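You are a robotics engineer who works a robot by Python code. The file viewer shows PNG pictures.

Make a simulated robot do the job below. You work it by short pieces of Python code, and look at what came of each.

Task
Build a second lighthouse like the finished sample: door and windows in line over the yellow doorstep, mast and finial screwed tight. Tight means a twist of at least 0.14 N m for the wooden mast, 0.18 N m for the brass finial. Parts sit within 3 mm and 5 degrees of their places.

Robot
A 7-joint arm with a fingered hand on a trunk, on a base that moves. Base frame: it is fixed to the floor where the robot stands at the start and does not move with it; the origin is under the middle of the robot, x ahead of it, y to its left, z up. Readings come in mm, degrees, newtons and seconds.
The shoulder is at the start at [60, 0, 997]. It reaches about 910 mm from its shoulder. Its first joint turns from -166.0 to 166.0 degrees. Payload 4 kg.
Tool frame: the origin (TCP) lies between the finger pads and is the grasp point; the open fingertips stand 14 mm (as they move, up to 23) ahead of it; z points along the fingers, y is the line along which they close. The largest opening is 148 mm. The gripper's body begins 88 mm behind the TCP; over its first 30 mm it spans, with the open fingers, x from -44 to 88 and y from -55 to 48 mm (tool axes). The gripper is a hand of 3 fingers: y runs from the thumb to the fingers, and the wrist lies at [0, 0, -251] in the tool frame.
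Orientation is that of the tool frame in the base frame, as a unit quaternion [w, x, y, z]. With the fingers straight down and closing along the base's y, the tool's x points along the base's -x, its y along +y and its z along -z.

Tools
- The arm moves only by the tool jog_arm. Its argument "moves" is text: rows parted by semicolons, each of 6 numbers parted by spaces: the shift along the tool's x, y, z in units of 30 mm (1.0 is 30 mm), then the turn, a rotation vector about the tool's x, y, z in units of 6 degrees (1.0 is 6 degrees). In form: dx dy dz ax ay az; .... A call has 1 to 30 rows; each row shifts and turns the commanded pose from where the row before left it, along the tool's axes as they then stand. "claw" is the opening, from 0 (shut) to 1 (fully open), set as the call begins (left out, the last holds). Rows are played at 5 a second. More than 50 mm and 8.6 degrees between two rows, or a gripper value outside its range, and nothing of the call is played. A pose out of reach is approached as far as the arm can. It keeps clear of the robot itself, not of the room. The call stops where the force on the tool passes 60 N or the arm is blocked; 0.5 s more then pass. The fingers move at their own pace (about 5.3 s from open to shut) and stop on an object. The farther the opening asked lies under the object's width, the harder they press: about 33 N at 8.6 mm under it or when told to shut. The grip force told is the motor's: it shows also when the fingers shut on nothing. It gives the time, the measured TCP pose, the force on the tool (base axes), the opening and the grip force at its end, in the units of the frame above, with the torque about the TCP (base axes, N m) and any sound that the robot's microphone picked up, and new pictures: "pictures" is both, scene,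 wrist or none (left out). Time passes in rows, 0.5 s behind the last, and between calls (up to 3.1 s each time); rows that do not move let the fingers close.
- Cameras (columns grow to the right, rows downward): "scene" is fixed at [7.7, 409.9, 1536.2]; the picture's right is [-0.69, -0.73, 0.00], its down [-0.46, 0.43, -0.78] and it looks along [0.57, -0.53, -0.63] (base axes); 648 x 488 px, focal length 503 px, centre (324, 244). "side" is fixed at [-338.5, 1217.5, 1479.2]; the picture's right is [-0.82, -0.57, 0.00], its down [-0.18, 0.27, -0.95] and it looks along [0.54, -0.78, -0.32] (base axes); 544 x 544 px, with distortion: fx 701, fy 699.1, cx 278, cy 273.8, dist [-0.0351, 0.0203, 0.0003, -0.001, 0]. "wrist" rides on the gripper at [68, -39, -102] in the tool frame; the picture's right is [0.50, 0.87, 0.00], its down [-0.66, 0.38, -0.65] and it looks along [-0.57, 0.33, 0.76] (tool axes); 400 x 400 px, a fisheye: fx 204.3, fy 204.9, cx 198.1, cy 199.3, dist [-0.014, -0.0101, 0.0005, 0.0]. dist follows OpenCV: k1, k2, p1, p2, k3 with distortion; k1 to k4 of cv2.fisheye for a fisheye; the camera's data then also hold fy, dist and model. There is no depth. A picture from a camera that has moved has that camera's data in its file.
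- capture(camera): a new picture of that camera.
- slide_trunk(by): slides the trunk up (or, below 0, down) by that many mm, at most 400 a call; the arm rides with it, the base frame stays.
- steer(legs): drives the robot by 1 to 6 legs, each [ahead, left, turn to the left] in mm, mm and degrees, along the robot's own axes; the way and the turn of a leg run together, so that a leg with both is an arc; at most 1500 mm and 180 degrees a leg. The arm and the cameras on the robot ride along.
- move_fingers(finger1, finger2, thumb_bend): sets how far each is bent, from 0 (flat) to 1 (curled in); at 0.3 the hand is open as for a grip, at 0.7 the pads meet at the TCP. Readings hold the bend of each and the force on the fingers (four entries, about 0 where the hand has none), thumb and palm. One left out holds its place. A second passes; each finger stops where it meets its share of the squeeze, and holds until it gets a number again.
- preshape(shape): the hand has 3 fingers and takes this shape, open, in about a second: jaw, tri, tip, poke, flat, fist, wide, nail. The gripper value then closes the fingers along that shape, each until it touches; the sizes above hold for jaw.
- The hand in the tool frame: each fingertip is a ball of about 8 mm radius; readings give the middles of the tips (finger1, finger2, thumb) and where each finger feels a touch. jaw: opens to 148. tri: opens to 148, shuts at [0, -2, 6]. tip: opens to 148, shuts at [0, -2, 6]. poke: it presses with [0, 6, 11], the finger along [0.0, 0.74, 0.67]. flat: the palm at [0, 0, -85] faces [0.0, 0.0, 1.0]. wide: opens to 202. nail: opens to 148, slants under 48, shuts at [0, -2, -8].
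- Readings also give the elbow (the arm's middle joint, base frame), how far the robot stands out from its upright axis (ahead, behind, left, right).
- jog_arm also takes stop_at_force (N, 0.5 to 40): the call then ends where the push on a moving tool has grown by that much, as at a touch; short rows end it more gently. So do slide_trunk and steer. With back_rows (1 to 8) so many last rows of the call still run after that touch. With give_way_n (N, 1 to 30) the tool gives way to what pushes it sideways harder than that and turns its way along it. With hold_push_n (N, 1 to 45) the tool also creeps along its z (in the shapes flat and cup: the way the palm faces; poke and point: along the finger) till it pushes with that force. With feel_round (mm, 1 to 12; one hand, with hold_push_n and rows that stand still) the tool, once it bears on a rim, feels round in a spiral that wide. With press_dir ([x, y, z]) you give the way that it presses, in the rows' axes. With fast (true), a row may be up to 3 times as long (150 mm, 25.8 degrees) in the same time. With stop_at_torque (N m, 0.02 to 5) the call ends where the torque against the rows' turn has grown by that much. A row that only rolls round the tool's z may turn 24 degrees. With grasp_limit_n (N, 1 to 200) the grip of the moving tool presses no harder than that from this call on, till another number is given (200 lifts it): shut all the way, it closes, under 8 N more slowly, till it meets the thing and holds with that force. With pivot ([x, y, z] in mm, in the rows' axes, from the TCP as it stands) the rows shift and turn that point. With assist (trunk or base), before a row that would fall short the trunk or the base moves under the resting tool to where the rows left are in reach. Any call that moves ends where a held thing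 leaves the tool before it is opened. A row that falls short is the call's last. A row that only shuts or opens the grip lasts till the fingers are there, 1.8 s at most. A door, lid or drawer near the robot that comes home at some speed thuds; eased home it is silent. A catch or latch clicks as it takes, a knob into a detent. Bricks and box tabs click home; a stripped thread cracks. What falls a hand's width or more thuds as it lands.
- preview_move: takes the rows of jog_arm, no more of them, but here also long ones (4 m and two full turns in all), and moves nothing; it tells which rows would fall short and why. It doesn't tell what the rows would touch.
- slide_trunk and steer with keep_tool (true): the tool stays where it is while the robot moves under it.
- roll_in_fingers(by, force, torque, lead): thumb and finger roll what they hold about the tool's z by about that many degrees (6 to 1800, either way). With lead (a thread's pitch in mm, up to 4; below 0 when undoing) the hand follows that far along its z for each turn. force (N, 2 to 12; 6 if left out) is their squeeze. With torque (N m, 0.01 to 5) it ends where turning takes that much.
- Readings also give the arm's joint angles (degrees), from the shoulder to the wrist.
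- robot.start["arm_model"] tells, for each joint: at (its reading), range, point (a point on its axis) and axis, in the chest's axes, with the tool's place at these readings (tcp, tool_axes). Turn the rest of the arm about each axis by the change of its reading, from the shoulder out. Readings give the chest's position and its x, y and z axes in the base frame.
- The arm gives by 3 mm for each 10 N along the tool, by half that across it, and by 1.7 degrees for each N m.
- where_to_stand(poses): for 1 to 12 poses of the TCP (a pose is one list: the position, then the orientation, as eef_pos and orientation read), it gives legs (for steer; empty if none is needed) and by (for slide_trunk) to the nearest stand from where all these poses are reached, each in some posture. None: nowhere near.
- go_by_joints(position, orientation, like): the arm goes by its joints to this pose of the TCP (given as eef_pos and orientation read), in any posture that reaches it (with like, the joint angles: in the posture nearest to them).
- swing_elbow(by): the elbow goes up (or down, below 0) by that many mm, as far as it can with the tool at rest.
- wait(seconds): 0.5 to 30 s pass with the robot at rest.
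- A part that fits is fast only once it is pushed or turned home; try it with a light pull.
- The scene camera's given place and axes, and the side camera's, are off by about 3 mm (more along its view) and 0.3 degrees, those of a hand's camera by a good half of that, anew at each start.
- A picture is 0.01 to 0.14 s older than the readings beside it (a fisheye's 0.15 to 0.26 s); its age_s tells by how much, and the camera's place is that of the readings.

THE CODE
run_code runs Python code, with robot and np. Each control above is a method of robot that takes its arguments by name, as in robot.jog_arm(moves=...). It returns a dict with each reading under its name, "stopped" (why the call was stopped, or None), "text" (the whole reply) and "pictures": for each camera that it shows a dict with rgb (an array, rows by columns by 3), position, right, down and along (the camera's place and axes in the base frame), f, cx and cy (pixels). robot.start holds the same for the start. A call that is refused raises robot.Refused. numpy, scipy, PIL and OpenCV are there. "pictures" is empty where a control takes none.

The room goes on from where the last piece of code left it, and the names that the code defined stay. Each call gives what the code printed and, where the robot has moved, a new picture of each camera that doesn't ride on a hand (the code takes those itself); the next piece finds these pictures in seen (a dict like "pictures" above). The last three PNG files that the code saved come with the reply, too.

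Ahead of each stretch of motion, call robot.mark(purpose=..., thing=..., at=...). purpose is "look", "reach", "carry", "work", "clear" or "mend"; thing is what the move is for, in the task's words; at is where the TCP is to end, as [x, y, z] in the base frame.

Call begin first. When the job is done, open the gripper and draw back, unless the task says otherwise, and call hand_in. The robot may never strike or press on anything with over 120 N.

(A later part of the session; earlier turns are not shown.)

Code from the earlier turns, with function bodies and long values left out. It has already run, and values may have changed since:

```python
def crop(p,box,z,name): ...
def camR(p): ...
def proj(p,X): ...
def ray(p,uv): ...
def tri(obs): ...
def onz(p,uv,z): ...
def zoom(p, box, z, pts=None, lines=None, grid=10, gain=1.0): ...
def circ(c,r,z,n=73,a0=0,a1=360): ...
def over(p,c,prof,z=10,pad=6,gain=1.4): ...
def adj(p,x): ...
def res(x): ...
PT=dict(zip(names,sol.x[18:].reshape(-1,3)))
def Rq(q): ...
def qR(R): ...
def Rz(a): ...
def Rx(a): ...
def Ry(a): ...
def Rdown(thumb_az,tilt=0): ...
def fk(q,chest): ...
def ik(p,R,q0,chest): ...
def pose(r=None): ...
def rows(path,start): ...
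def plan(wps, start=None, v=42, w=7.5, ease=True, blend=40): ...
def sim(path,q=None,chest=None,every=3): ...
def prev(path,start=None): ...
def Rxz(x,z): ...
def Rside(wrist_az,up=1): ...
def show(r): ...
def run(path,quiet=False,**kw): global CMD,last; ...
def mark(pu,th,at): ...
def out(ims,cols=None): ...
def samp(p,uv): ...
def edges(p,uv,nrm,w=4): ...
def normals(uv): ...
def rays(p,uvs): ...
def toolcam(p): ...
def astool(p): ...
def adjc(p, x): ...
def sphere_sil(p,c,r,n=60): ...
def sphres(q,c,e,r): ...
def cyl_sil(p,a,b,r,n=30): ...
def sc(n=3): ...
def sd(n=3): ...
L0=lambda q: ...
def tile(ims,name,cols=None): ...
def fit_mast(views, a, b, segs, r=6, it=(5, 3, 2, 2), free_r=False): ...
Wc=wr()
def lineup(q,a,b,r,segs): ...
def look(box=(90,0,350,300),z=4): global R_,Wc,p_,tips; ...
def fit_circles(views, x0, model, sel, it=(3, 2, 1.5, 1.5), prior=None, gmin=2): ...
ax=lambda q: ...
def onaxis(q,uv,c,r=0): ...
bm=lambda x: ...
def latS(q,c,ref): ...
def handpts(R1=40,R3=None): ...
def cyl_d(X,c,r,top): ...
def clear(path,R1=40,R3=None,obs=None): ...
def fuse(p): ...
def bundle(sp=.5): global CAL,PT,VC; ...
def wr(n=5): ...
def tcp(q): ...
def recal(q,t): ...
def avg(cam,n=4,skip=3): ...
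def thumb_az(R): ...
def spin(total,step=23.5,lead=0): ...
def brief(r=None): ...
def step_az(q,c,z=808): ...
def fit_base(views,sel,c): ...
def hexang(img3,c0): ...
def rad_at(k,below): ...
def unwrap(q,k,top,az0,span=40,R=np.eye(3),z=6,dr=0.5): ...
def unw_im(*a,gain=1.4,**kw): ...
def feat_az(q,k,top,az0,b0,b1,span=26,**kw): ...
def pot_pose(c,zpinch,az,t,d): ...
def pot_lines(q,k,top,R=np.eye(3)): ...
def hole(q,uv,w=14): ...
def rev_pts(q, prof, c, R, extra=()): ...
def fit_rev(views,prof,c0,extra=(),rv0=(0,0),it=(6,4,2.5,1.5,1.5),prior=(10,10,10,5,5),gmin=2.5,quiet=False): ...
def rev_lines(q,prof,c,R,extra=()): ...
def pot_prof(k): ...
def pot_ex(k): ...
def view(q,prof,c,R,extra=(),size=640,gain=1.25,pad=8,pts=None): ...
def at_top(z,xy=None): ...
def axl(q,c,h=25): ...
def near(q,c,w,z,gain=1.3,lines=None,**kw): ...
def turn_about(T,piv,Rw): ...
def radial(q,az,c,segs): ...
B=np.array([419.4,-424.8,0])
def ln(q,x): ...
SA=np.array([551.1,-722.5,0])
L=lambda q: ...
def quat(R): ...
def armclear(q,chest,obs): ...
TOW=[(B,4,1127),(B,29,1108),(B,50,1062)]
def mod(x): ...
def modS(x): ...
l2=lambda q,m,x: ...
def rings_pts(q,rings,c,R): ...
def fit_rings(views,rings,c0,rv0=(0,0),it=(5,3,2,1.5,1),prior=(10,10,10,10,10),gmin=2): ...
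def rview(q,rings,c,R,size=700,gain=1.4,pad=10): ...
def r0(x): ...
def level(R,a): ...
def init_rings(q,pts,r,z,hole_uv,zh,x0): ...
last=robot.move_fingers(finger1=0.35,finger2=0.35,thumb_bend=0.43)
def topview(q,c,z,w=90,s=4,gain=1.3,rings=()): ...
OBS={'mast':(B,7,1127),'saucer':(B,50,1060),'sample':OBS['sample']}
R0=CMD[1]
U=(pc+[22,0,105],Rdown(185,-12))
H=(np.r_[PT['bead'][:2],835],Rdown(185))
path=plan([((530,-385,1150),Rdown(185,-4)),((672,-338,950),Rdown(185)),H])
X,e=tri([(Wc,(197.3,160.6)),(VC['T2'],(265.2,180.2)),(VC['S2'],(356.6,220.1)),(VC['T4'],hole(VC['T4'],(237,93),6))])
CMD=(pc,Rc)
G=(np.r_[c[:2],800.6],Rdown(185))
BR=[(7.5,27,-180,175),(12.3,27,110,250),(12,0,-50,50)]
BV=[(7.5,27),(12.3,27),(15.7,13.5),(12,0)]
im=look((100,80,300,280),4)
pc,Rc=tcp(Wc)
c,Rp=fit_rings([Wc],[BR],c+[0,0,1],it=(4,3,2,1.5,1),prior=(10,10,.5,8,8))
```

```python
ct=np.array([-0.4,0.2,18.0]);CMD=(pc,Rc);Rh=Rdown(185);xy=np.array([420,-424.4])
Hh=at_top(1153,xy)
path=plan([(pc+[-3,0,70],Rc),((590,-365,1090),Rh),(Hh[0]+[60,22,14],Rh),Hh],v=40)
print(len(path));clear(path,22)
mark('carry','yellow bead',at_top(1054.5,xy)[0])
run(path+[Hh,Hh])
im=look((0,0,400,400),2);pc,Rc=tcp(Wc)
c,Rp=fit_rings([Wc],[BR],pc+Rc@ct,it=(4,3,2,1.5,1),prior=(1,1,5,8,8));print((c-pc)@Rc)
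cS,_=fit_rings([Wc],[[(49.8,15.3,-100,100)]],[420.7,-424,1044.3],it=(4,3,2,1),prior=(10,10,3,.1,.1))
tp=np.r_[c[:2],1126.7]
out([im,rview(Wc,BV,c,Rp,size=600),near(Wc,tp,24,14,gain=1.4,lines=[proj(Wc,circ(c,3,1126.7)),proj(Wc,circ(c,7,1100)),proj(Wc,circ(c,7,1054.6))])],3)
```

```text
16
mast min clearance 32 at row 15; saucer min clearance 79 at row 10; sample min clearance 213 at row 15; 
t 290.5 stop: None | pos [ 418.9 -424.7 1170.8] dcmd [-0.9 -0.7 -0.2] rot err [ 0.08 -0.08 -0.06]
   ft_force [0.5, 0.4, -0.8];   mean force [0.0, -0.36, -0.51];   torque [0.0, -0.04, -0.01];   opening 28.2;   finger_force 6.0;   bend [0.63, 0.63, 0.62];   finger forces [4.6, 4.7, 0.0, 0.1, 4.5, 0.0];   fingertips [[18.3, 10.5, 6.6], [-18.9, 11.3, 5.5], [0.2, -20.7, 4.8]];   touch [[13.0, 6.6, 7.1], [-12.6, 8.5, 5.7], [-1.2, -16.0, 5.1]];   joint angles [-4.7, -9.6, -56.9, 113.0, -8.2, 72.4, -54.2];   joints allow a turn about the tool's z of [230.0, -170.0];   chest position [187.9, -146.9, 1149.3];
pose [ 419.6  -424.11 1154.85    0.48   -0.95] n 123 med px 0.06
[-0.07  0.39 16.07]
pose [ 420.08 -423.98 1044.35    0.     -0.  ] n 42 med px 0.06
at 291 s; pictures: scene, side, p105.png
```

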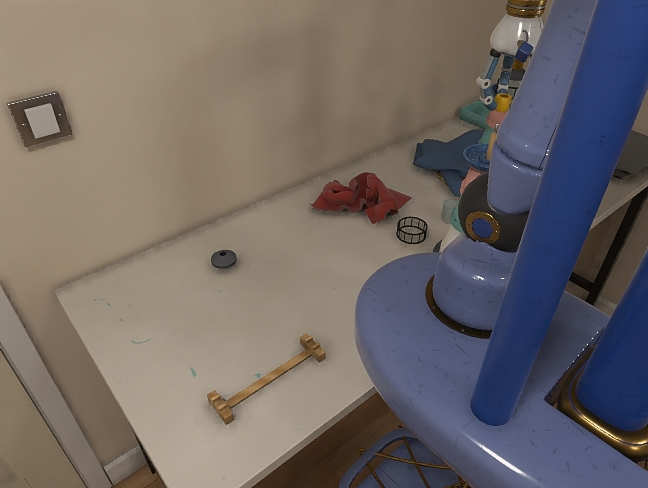

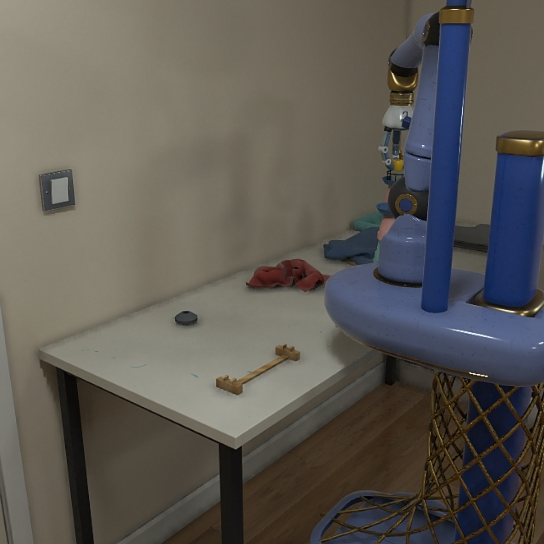

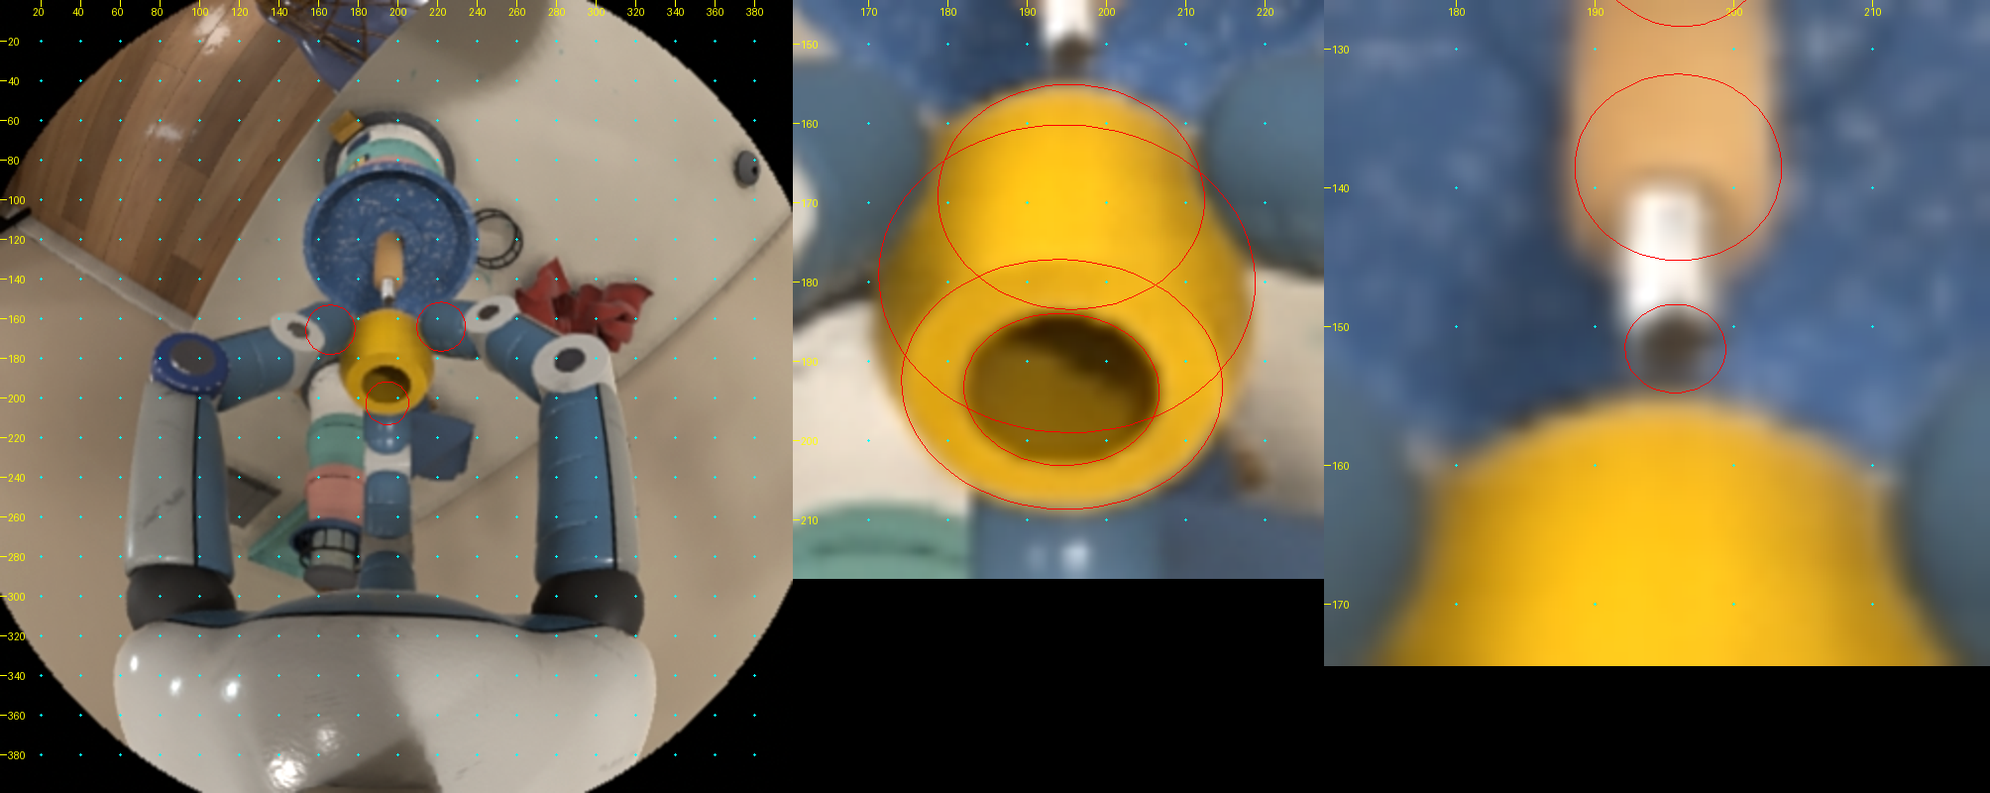

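```python
VC['T11']=Wc
p,R=CMD;pref=pc.copy()
run([(p+[0,0,-z],R) for z in (6,16,26,34,39,39)],quiet=True)
im=look((0,0,400,400),2);pc,Rc=tcp(Wc)
cS2,_=fit_rings([Wc],[[(49.8,15.3,-75,75)]],cS,it=(4,3,2,1),prior=(10,10,3,.1,.1))
d=((cS2-pc)-(cS-pref))[:2];print('drift by picture',d,'by readings',(pref-pc)[:2],last['ft_force'])
d=(d+(pref-pc)[:2])/2
p=CMD[0]+[d[0],d[1],0]
path=[(p+[0,0,-z],R) for z in (2,5,8,11,14,18,24,31,38,45,51,55,58,60,62)]
run(path,stop_at_force=3)
im=look((0,0,400,400),2);pc,Rc=tcp(Wc)
c,Rp=fit_rings([Wc],[[(12.3,27,90,140),(12.3,27,220,270),(12,0,-50,50),(7.5,27,-80,80)]],pc+Rc@ct,it=(4,3,2,1.5,1),prior=(1,1,5,8,8));print((c-pc)@Rc)
out([im,rview(Wc,BV,c,Rp,size=600,pad=25)],2)
```

```text
pose [ 420.35 -425.25 1042.98   -0.     -0.  ] n 35 med px 0.08
drift by picture [ 1.66 -0.97] by readings [1.39 0.29] [-0.2, -1.3, 0.2]
t 296.1 stop: stopped in row 15: the force on the tool changed by as much as was asked; the commanded pose now lies on the row's line, as far along as the tool got | pos [ 420.1 -426.3 1070.1] dcmd [-1.2 -1.9  0.1] rot err [ 0.16  0.01 -0.22]
   ft_force [-2.1, 0.9, 1.9];   torque [0.0, 0.04, 0.0];   opening 28.9;   finger_force 5.9;   bend [0.63, 0.63, 0.62];   finger forces [4.6, 4.0, 0.0, 0.0, 6.3, 0.0];   fingertips [[19.1, 9.0, 4.1], [-17.7, 9.8, 4.7], [-0.4, -22.2, 6.3]];   touch [[14.2, 5.5, 5.4], [-13.3, 6.6, 5.2], [0.1, -16.7, 6.0]];   joint angles [-2.1, 3.9, -62.1, 124.7, 4.3, 53.6, -67.4];   joints allow a turn about the tool's z of [300.0, -100.0];   chest position [187.7, -146.7, 1149.3];   stopped in row 15 the force on the tool changed by as much as was asked; the commanded pose now lies on the row's line, as far along as the tool got;
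pose [ 419.68 -424.31 1056.49   -0.96   -1.8 ] n 70 med px 0.15
[ 0.92 -0.54 14.36]
at 296 s; pictures: scene, side, p106.png
```

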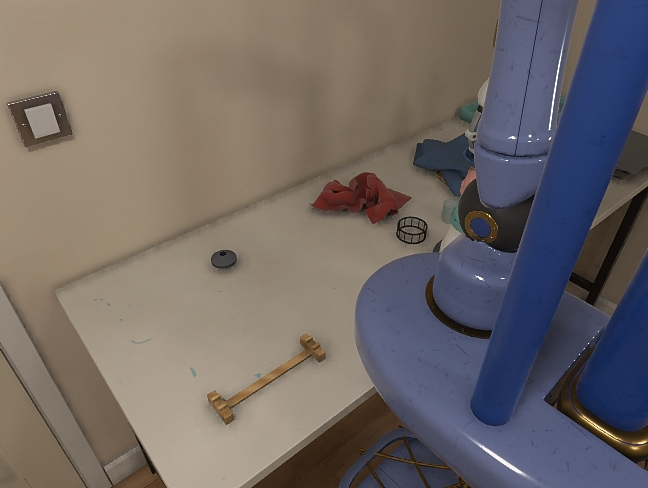

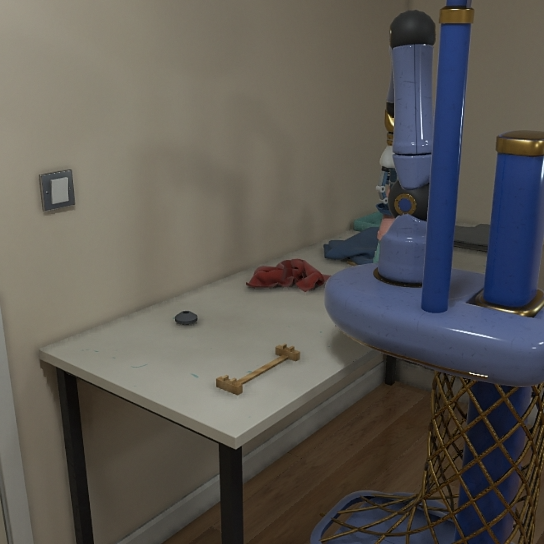

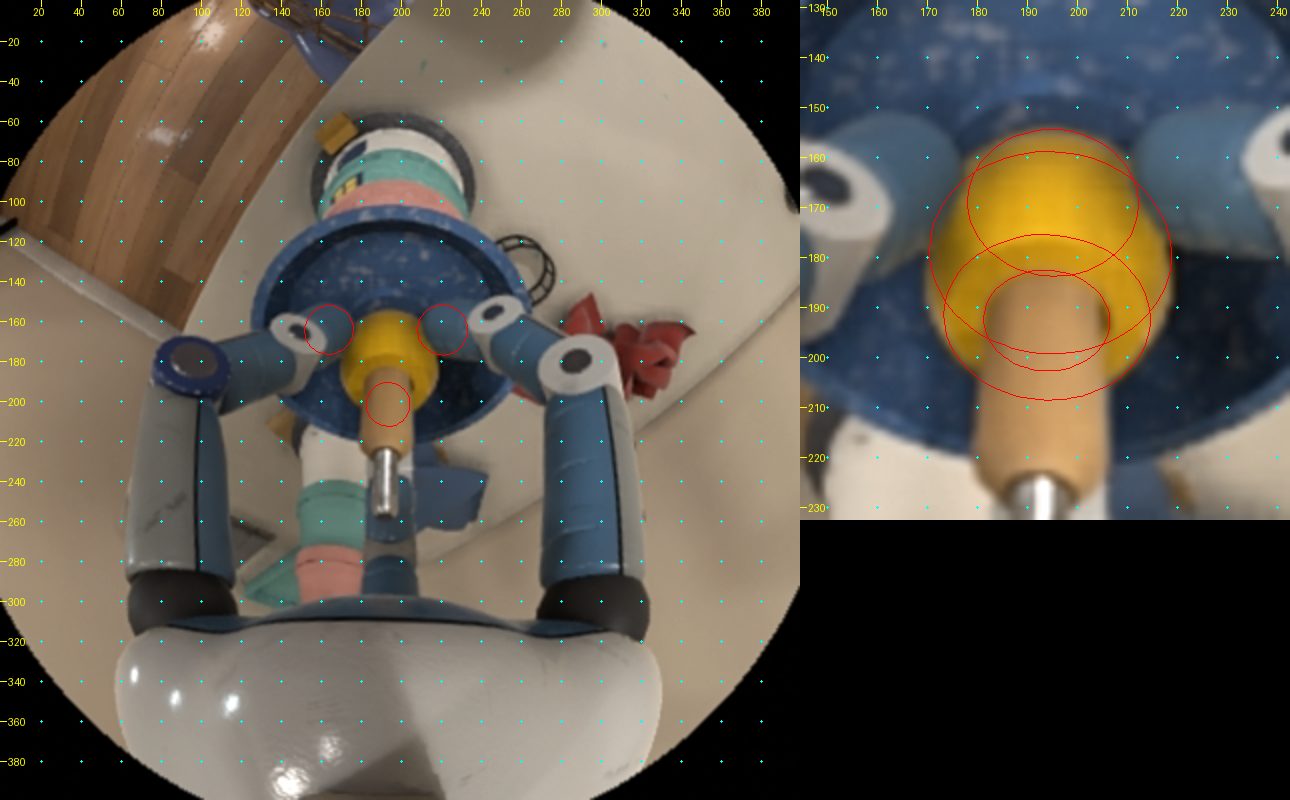

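```python
VC['T12']=Wc
g0=np.array([546,-540,780.3])
GV=[(22,0),(22,48)]
vs=[VC['S'],VC['D'],VC['T10'],VC['T1'],VC['T2'],VC['W']]
out([rview(q,GV,g0,np.eye(3),size=480,pad=8,gain=1.5) for q in vs],3)
out([near(q,g0+[0,0,24],22,11,gain=1.5) for q in vs],3)
```

```text
at 296 s; pictures: p107.png, p108.png
```

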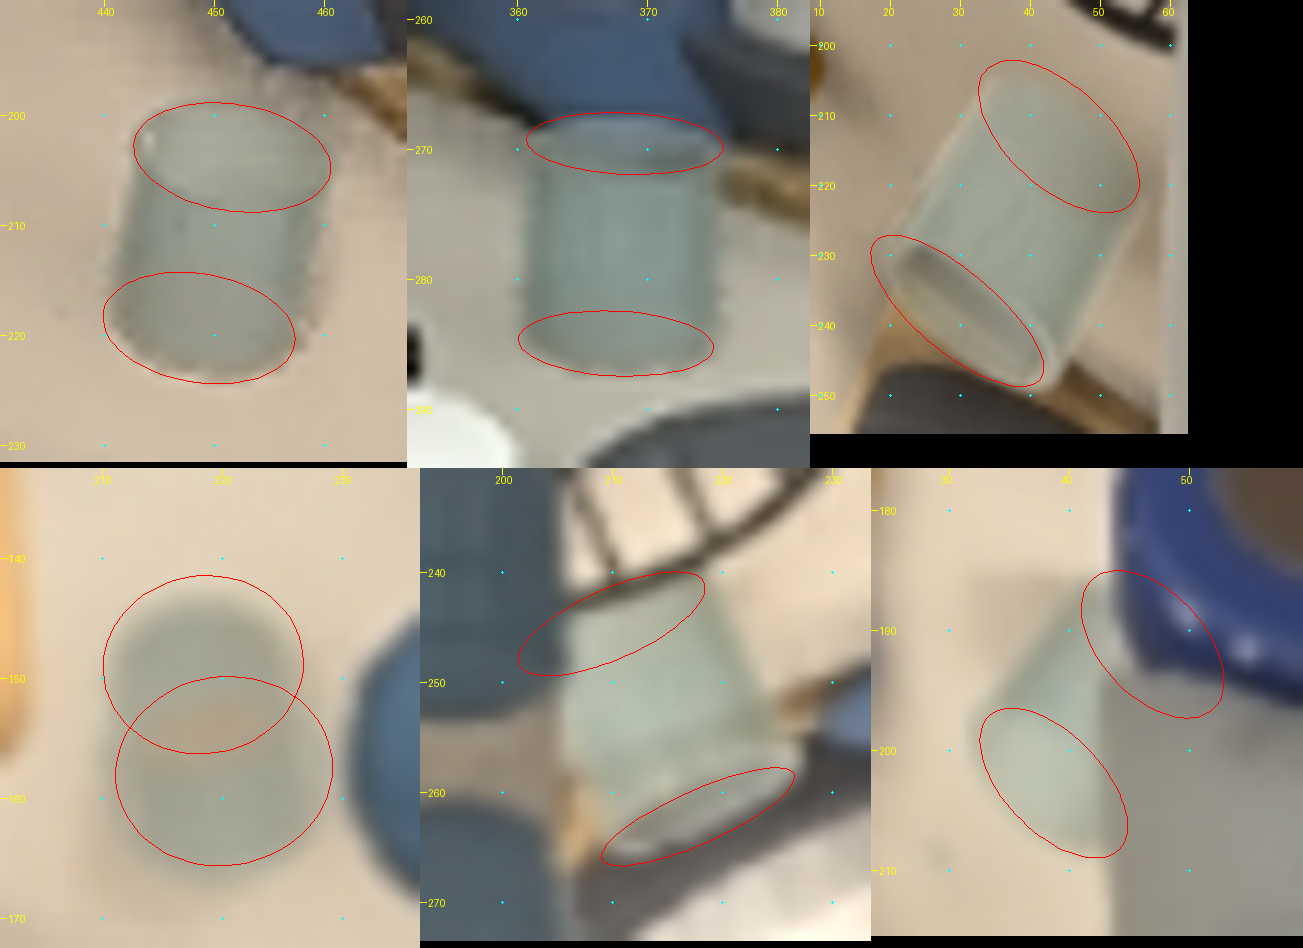

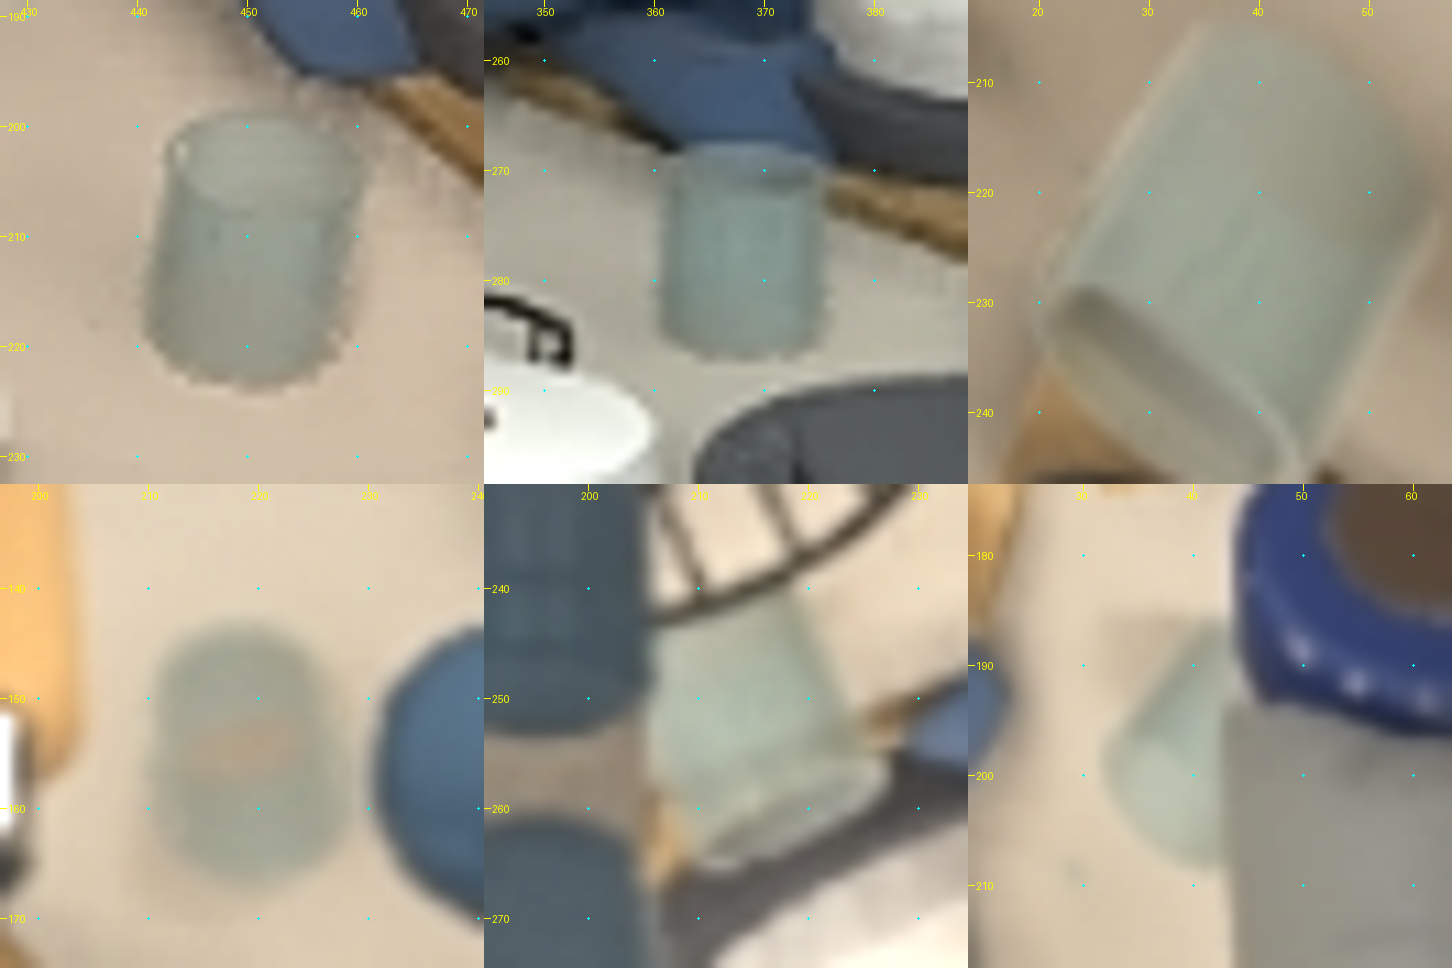

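```python
GP=[(21.8,0),(21.8,-46.5)]
cG,_=fit_rev([VC['S'],VC['D'],VC['T10'],VC['T1']],GP,[547,-544,826.8],it=(2.5,2,1.5,1),prior=(10,10,.5,.05,.05),gmin=1.5)
out([view(q,GP,cG,np.eye(3),size=450) for q in vs[:4]],4)
pc,Rc=tcp(Wc);CMD=(pc,pose()[1])
OBS={'mast':(B,7,1127),'saucer':(B,50,1060),'sample':(SA,52,1075),'sampletop':(SA,30,1162)}
U=(pc+[0,0,88],Rdown(183));H=(np.r_[cG[:2],868],Rdown(145))
path=plan([U,((550,-480,1150),Rdown(165)),((553,-530,1010),Rdown(148)),H],blend=25)
print(len(path));clear(path,36)
q=np.array(last['joint angles']);ch=np.array(last['chest position'])
for p,R in path:
    q,e=ik(p,R,q,ch);print(p.round(),q.round(),armclear(q,ch,TOW),armclear(q,ch,[OBS['sample'],OBS['sampletop']]))
```

```text
pose [ 548.32 -545.76  825.5     0.01   -0.  ] n 368 med 0.52
15
mast min clearance 16 at row 3; saucer min clearance 9 at row 0; sample min clearance 62 at row 14; sampletop min clearance 84 at row 14; 
[ 420. -425. 1084.] [ -3.   1. -62. 124.   1.  56. -64.] {'up': 230, 'fore': 156} {'up': 543, 'fore': 289}
[ 420. -425. 1111.] [ -3.  -3. -60. 121.  -3.  61. -59.] {'up': 230, 'fore': 183} {'up': 543, 'fore': 304}
[ 423. -426. 1148.] [ -3.  -6. -57. 116.  -6.  68. -55.] {'up': 230, 'fore': 220} {'up': 543, 'fore': 324}
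[ 450. -438. 1157.] [ -2.   1. -58. 110.   1.  70. -55.] {'up': 230, 'fore': 230} {'up': 543, 'fore': 315}
[ 487. -453. 1154.] [  2.  10. -56. 104.   9.  71. -54.] {'up': 230, 'fore': 234} {'up': 542, 'fore': 294}
[ 524. -469. 1152.] [  5.  18. -54.  97.  15.  73. -52.] {'up': 230, 'fore': 242} {'up': 533, 'fore': 278}
[ 549. -484. 1138.] [  9.  24. -53.  92.  20.  74. -49.] {'up': 229, 'fore': 237} {'up': 517, 'fore': 256}
[ 551. -497. 1102.] [ 11.  29. -52.  93.  24.  70. -47.] {'up': 226, 'fore': 210} {'up': 503, 'fore': 221}
[ 552. -511. 1064.] [ 14.  33. -51.  94.  28.  66. -46.] {'up': 218, 'fore': 183} {'up': 484, 'fore': 185}
[ 553. -524. 1026.] [ 17.  38. -49.  95.  32.  62. -45.] {'up': 208, 'fore': 158} {'up': 461, 'fore': 152}
[ 552. -533.  987.] [ 19.  42. -47.  95.  35.  58. -45.] {'up': 198, 'fore': 134} {'up': 438, 'fore': 125}
[ 551. -537.  948.] [ 21.  46. -44.  96.  38.  54. -47.] {'up': 186, 'fore': 108} {'up': 417, 'fore': 108}
[ 550. -541.  908.] [ 24.  50. -42.  96.  41.  50. -48.] {'up': 172, 'fore': 85} {'up': 394, 'fore': 99}
[ 549. -544.  881.] [ 25.  53. -40.  95.  43.  48. -49.] {'up': 162, 'fore': 72} {'up': 379, 'fore': 87}
[ 548. -546.  868.] [ 26.  55. -39.  95.  44.  47. -50.] {'up': 156, 'fore': 66} {'up': 371, 'fore': 80}
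at 296 s; pictures: p109.png
```

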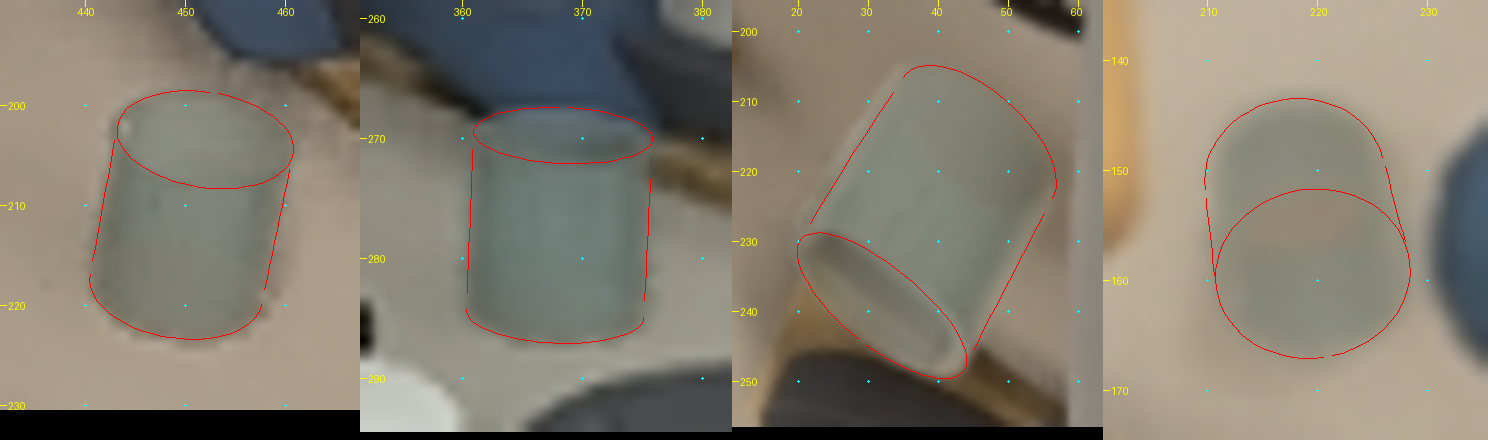

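```python
H=(np.r_[cG[:2],856],Rdown(145))
path=plan([U,((550,-480,1150),Rdown(165)),((553,-530,1010),Rdown(148)),H],blend=25)
mark('clear','yellow bead',U[0])
run([CMD]*2,claw=0.39,quiet=True);print(last['opening'],last['finger forces'])
VC['T13']=wr()
mark('reach','lantern glass',np.r_[cG[:2],818])
run(path+[H,H])
im=look((0,0,400,400),2);pc,Rc=tcp(Wc);S=sc();D=sd()
cG,_=fit_rev([Wc,VC['S'],VC['D']],GP,cG,it=(4,2.5,2,1.5,1),prior=(10,10,1,.05,.05),gmin=1.5);print((cG-pc)@Rc)
out([zoom(VC['T13'],(110,90,290,270),4),im,view(Wc,GP,cG,np.eye(3))],3)
```

```text
56.0 [0.0, 0.0, 0.0, 0.0, 0.1, 0.0]
t 301.2 stop: None | pos [ 550.  -548.   855.8] dcmd [ 1.7 -2.2 -0.2] rot err [0.1  0.05 0.28]
   ft_force [0.0, -0.4, 0.9];   mean force [0.39, -0.26, -0.55];   torque [0.0, -0.01, 0.01];   opening 56.1;   finger_force 0.1;   bend [0.54, 0.55, 0.55];   finger forces [0.0, 0.0, 0.0, 0.1, 0.1, 0.1];   fingertips [[31.9, 17.8, 6.2], [-32.2, 18.3, 6.4], [-0.1, -35.8, 6.4]];   joint angles [25.2, 57.2, -40.4, 93.8, 47.7, 47.7, -51.8];   joints allow a turn about the tool's z of [230.0, -200.0];   chest position [188.1, -146.9, 1149.0];
pose [ 548.3  -545.42  825.18    0.01    0.01] n 268 med 0.56
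[ 0.9  -2.35 31.86]
at 301 s; pictures: scene, side, p110.png
```

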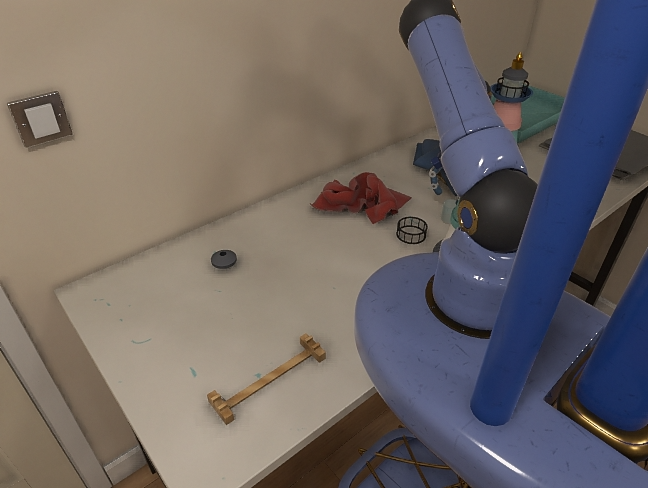

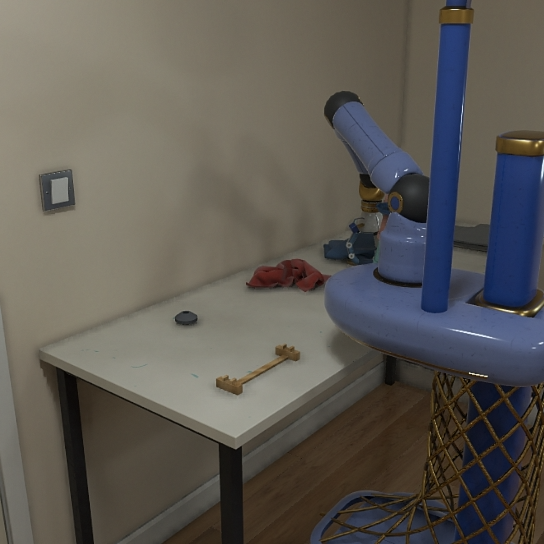

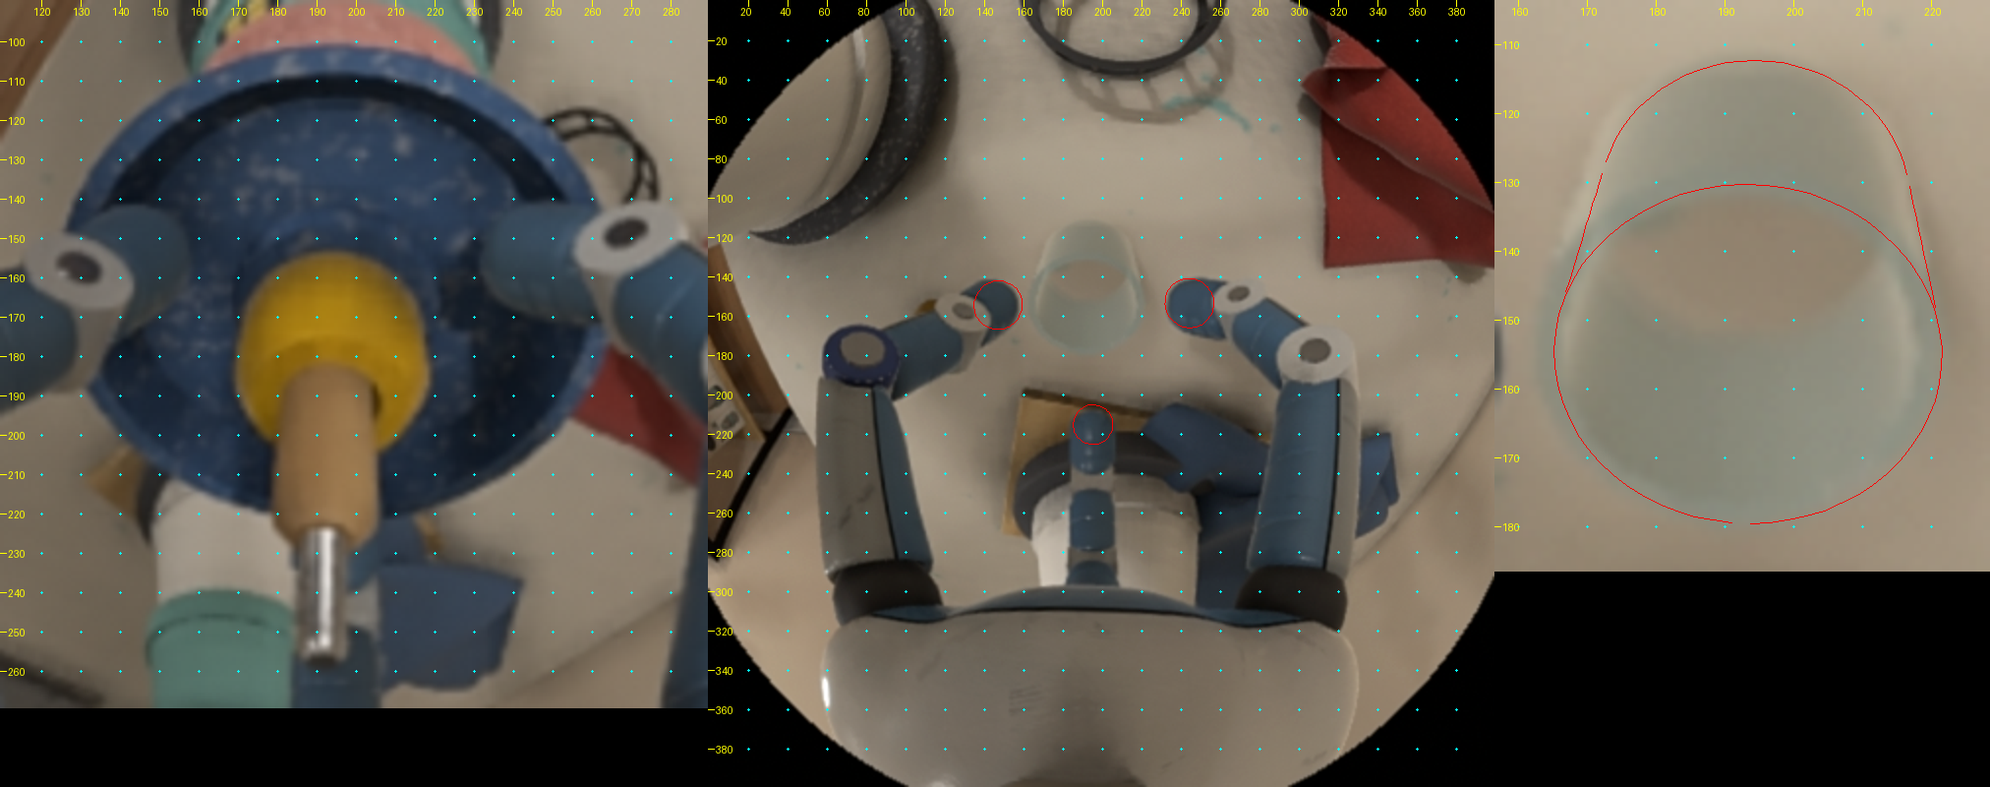

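```python
VC['T14']=Wc
CMD=(pc,Rc);G=(np.r_[cG[:2]+[-0.3,0],816.5],Rdown(145))
q,e=ik(*G,np.array(last['joint angles']),ch);print(armclear(q,ch,TOW))
run(plan([G],v=14)+[G],quiet=True)
im0=look((100,80,300,280),4);pc,Rc=tcp(Wc)
cG,_=fit_rev([Wc],GP,cG,it=(3,2,1.5,1),prior=(10,10,1,.05,.05),gmin=1.5);off=(cG-pc)@Rc;print(off)
G=(G[0]+np.r_[(cG-pc)[:2],0]*(np.hypot(*off[:2])>1),G[1])
run([G]*4,claw=0.18,grasp_limit_n=6)
im=look((100,80,300,280),4);pc,Rc=tcp(Wc)
c,Rp=fit_rev([Wc],GP,cG,it=(3,2,1.5,1),prior=(10,10,1,5,5),gmin=1.5);print((c-pc)@Rc)
out([im0,view(Wc,GP,c,Rp,size=800,gain=1.5)],2)
```

```text
{'up': 134, 'fore': 48}
pose [ 547.4  -544.16  826.95   -0.01    0.  ] n 76 med 0.35
[  0.17  -0.88 -11.33]
t 304.3 stop: None | pos [ 547.3 -544.8  814.6] dcmd [-0.7  0.6 -1.9] rot err [-0.3  -0.41  0.38]
   ft_force [-0.6, 0.4, -0.6];   mean force [0.08, -0.12, 0.2];   torque [0.02, 0.0, 0.01];   opening 41.8;   finger_force 5.6;   bend [0.59, 0.59, 0.59];   finger forces [6.1, 5.3, 0.1, 0.1, 6.0, 0.0];   fingertips [[25.2, 15.3, 6.2], [-24.5, 14.1, 5.4], [0.4, -28.4, 6.9]];   touch [[20.0, 10.5, 6.5], [-20.1, 11.0, 5.1], [0.8, -22.0, 5.7]];   joint angles [27.3, 61.1, -36.6, 93.6, 50.4, 42.8, -53.8];   joints allow a turn about the tool's z of [230.0, -200.0];   chest position [188.1, -147.0, 1149.0];
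pose [ 549.01 -544.28  828.94   -2.77    1.35] n 76 med 0.52
[  0.95   0.47 -13.15]
at 304 s; pictures: scene, side, p111.png
```

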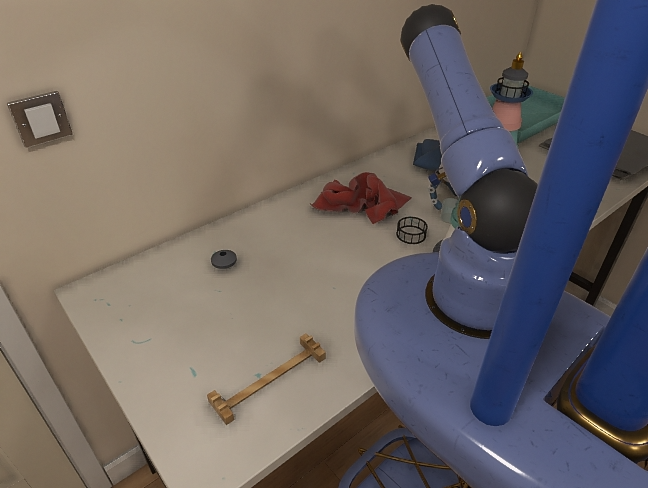

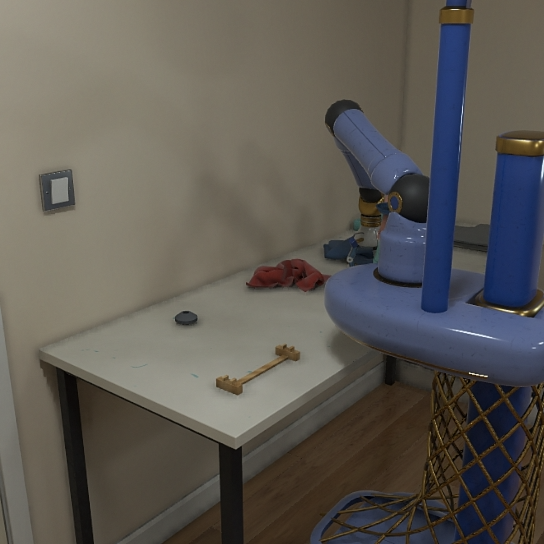

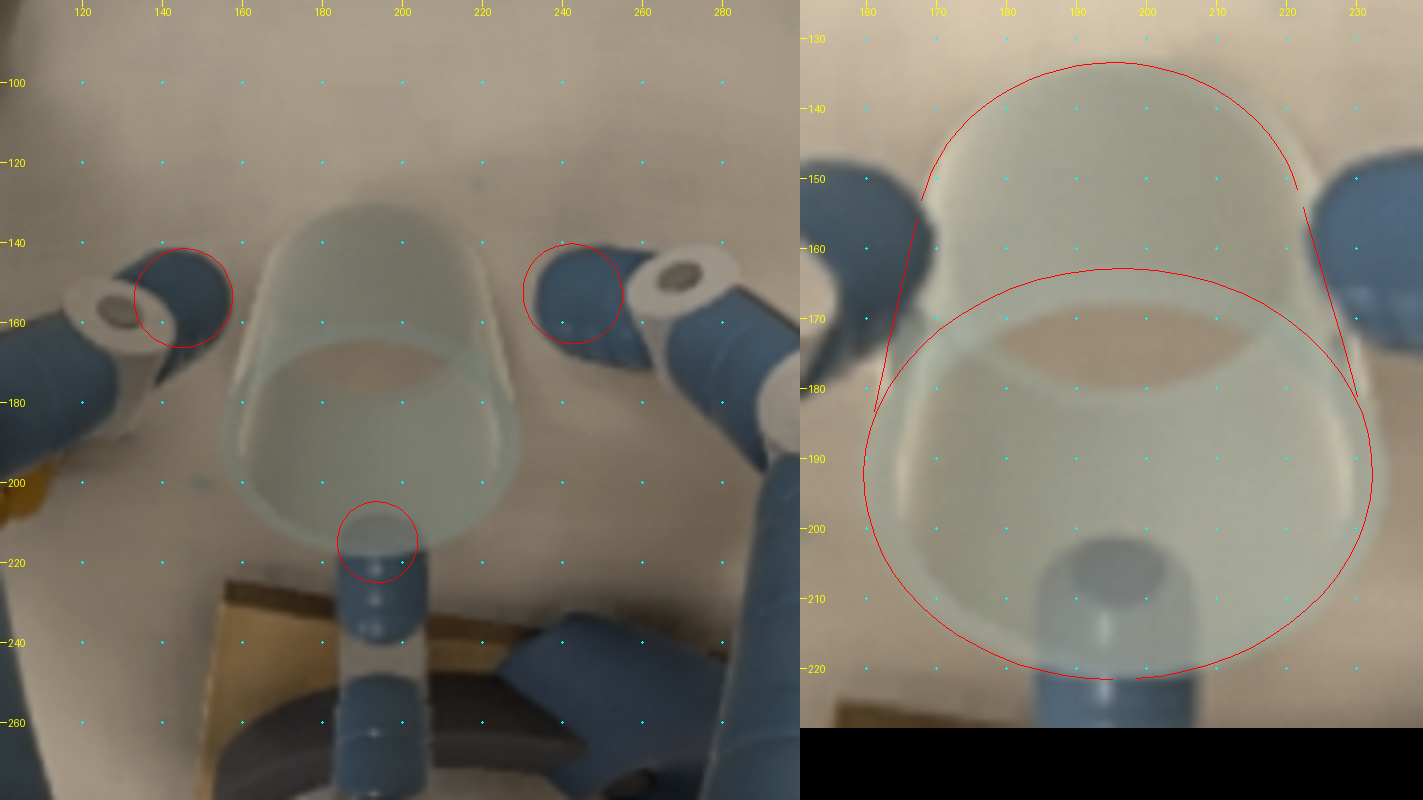

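```python
GP=[(22.5,0),(22.5,-46)];GR=[(22.5,46,-180,175),(22.5,0,-65,65),(19.5,46,-35,35),(19.5,0,135,225)];GV=[(22.5,46),(19.5,46),(22.5,0),(19.5,0)]
c,Rp=fit_rings([Wc],[GR],np.r_[pc[:2],780.5],it=(2,1.5,1,1),prior=(2,2,2,3,3),gmin=1.2);ct=(c-pc)@Rc;print(ct,Rp[:,2]@Rc)
im0=rview(Wc,GV,c,Rp)
CMD=(pc,Rc);Rh=Rdown(145);xy=np.array([420,-424.4])
H1=at_top(1160,xy);H2=at_top(1135,xy)
path=plan([((551,-538,930),Rh),((552,-520,1060),Rh),((505,-485,1200),Rh),(H1[0]+[0,0,8],Rh),H2],v=38,blend=35)
print(len(path));clear(path,29);print([round(float(min(cyl_d(np.array([p+R@ct]),B,7+22.5,1127)[0],cyl_d(np.array([p+R@ct]),B,72.5,1060)[0]))) for p,R in path])
mark('carry','lantern glass',at_top(1049,xy)[0])
run(path+[H2,H2])
im=look((0,0,400,400),2);pc,Rc=tcp(Wc)
c,Rp=fit_rings([Wc],[GR],pc+Rc@ct,it=(2,1.5,1,1),prior=(2,2,2,3,3),gmin=1.2);print((c-pc)@Rc)
cS,_=fit_rings([Wc],[[(49.8,15.3,-100,100)]],[420.7,-424,1044.3],it=(4,3,2,1),prior=(10,10,3,.1,.1))
out([im0,im,rview(Wc,GV,c,Rp)],3)
```

```text
pose [ 549.2  -545.61  782.58   -0.87    0.22] n 96 med px 0.13
[-0.01  1.03 33.22] [ 0.01  0.   -1.  ]
17
mast min clearance 32 at row 16; saucer min clearance 55 at row 6; sample min clearance 66 at row 0; sampletop min clearance 88 at row 0; 
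[105, 104, 103, 102, 100, 97, 94, 88, 76, 72, 85, 80, 60, 42, 34, 20, 8]
t 308.5 stop: None | pos [ 424.2 -419.9 1168.2] dcmd [ 5.   3.9 -0. ] rot err [ 0.05 -0.1  -0.08]
   ft_force [0.1, 0.4, -0.6];   mean force [0.11, -0.32, -0.66];   torque [0.02, 0.0, 0.01];   opening 41.1;   finger_force 6.2;   bend [0.59, 0.59, 0.59];   finger forces [6.4, 5.2, 0.0, 0.0, 6.1, 0.0];   fingertips [[24.6, 14.5, 5.6], [-24.5, 14.1, 5.4], [0.4, -28.4, 6.9]];   touch [[19.3, 10.7, 5.8], [-19.6, 10.8, 5.0], [1.4, -22.0, 5.8]];   joint angles [-17.7, -14.0, -65.0, 113.6, -13.2, 72.8, -7.5];   joints allow a turn about the tool's z of [190.0, -210.0];   chest position [185.9, -146.9, 1150.2];
pose [ 424.99 -421.08 1135.55   -1.16    0.08] n 110 med px 0.25
[-0.77  1.24 33.36]
pose [ 420.88 -423.5  1045.12    0.      0.01] n 43 med px 0.07
at 309 s; pictures: scene, side, p112.png
```

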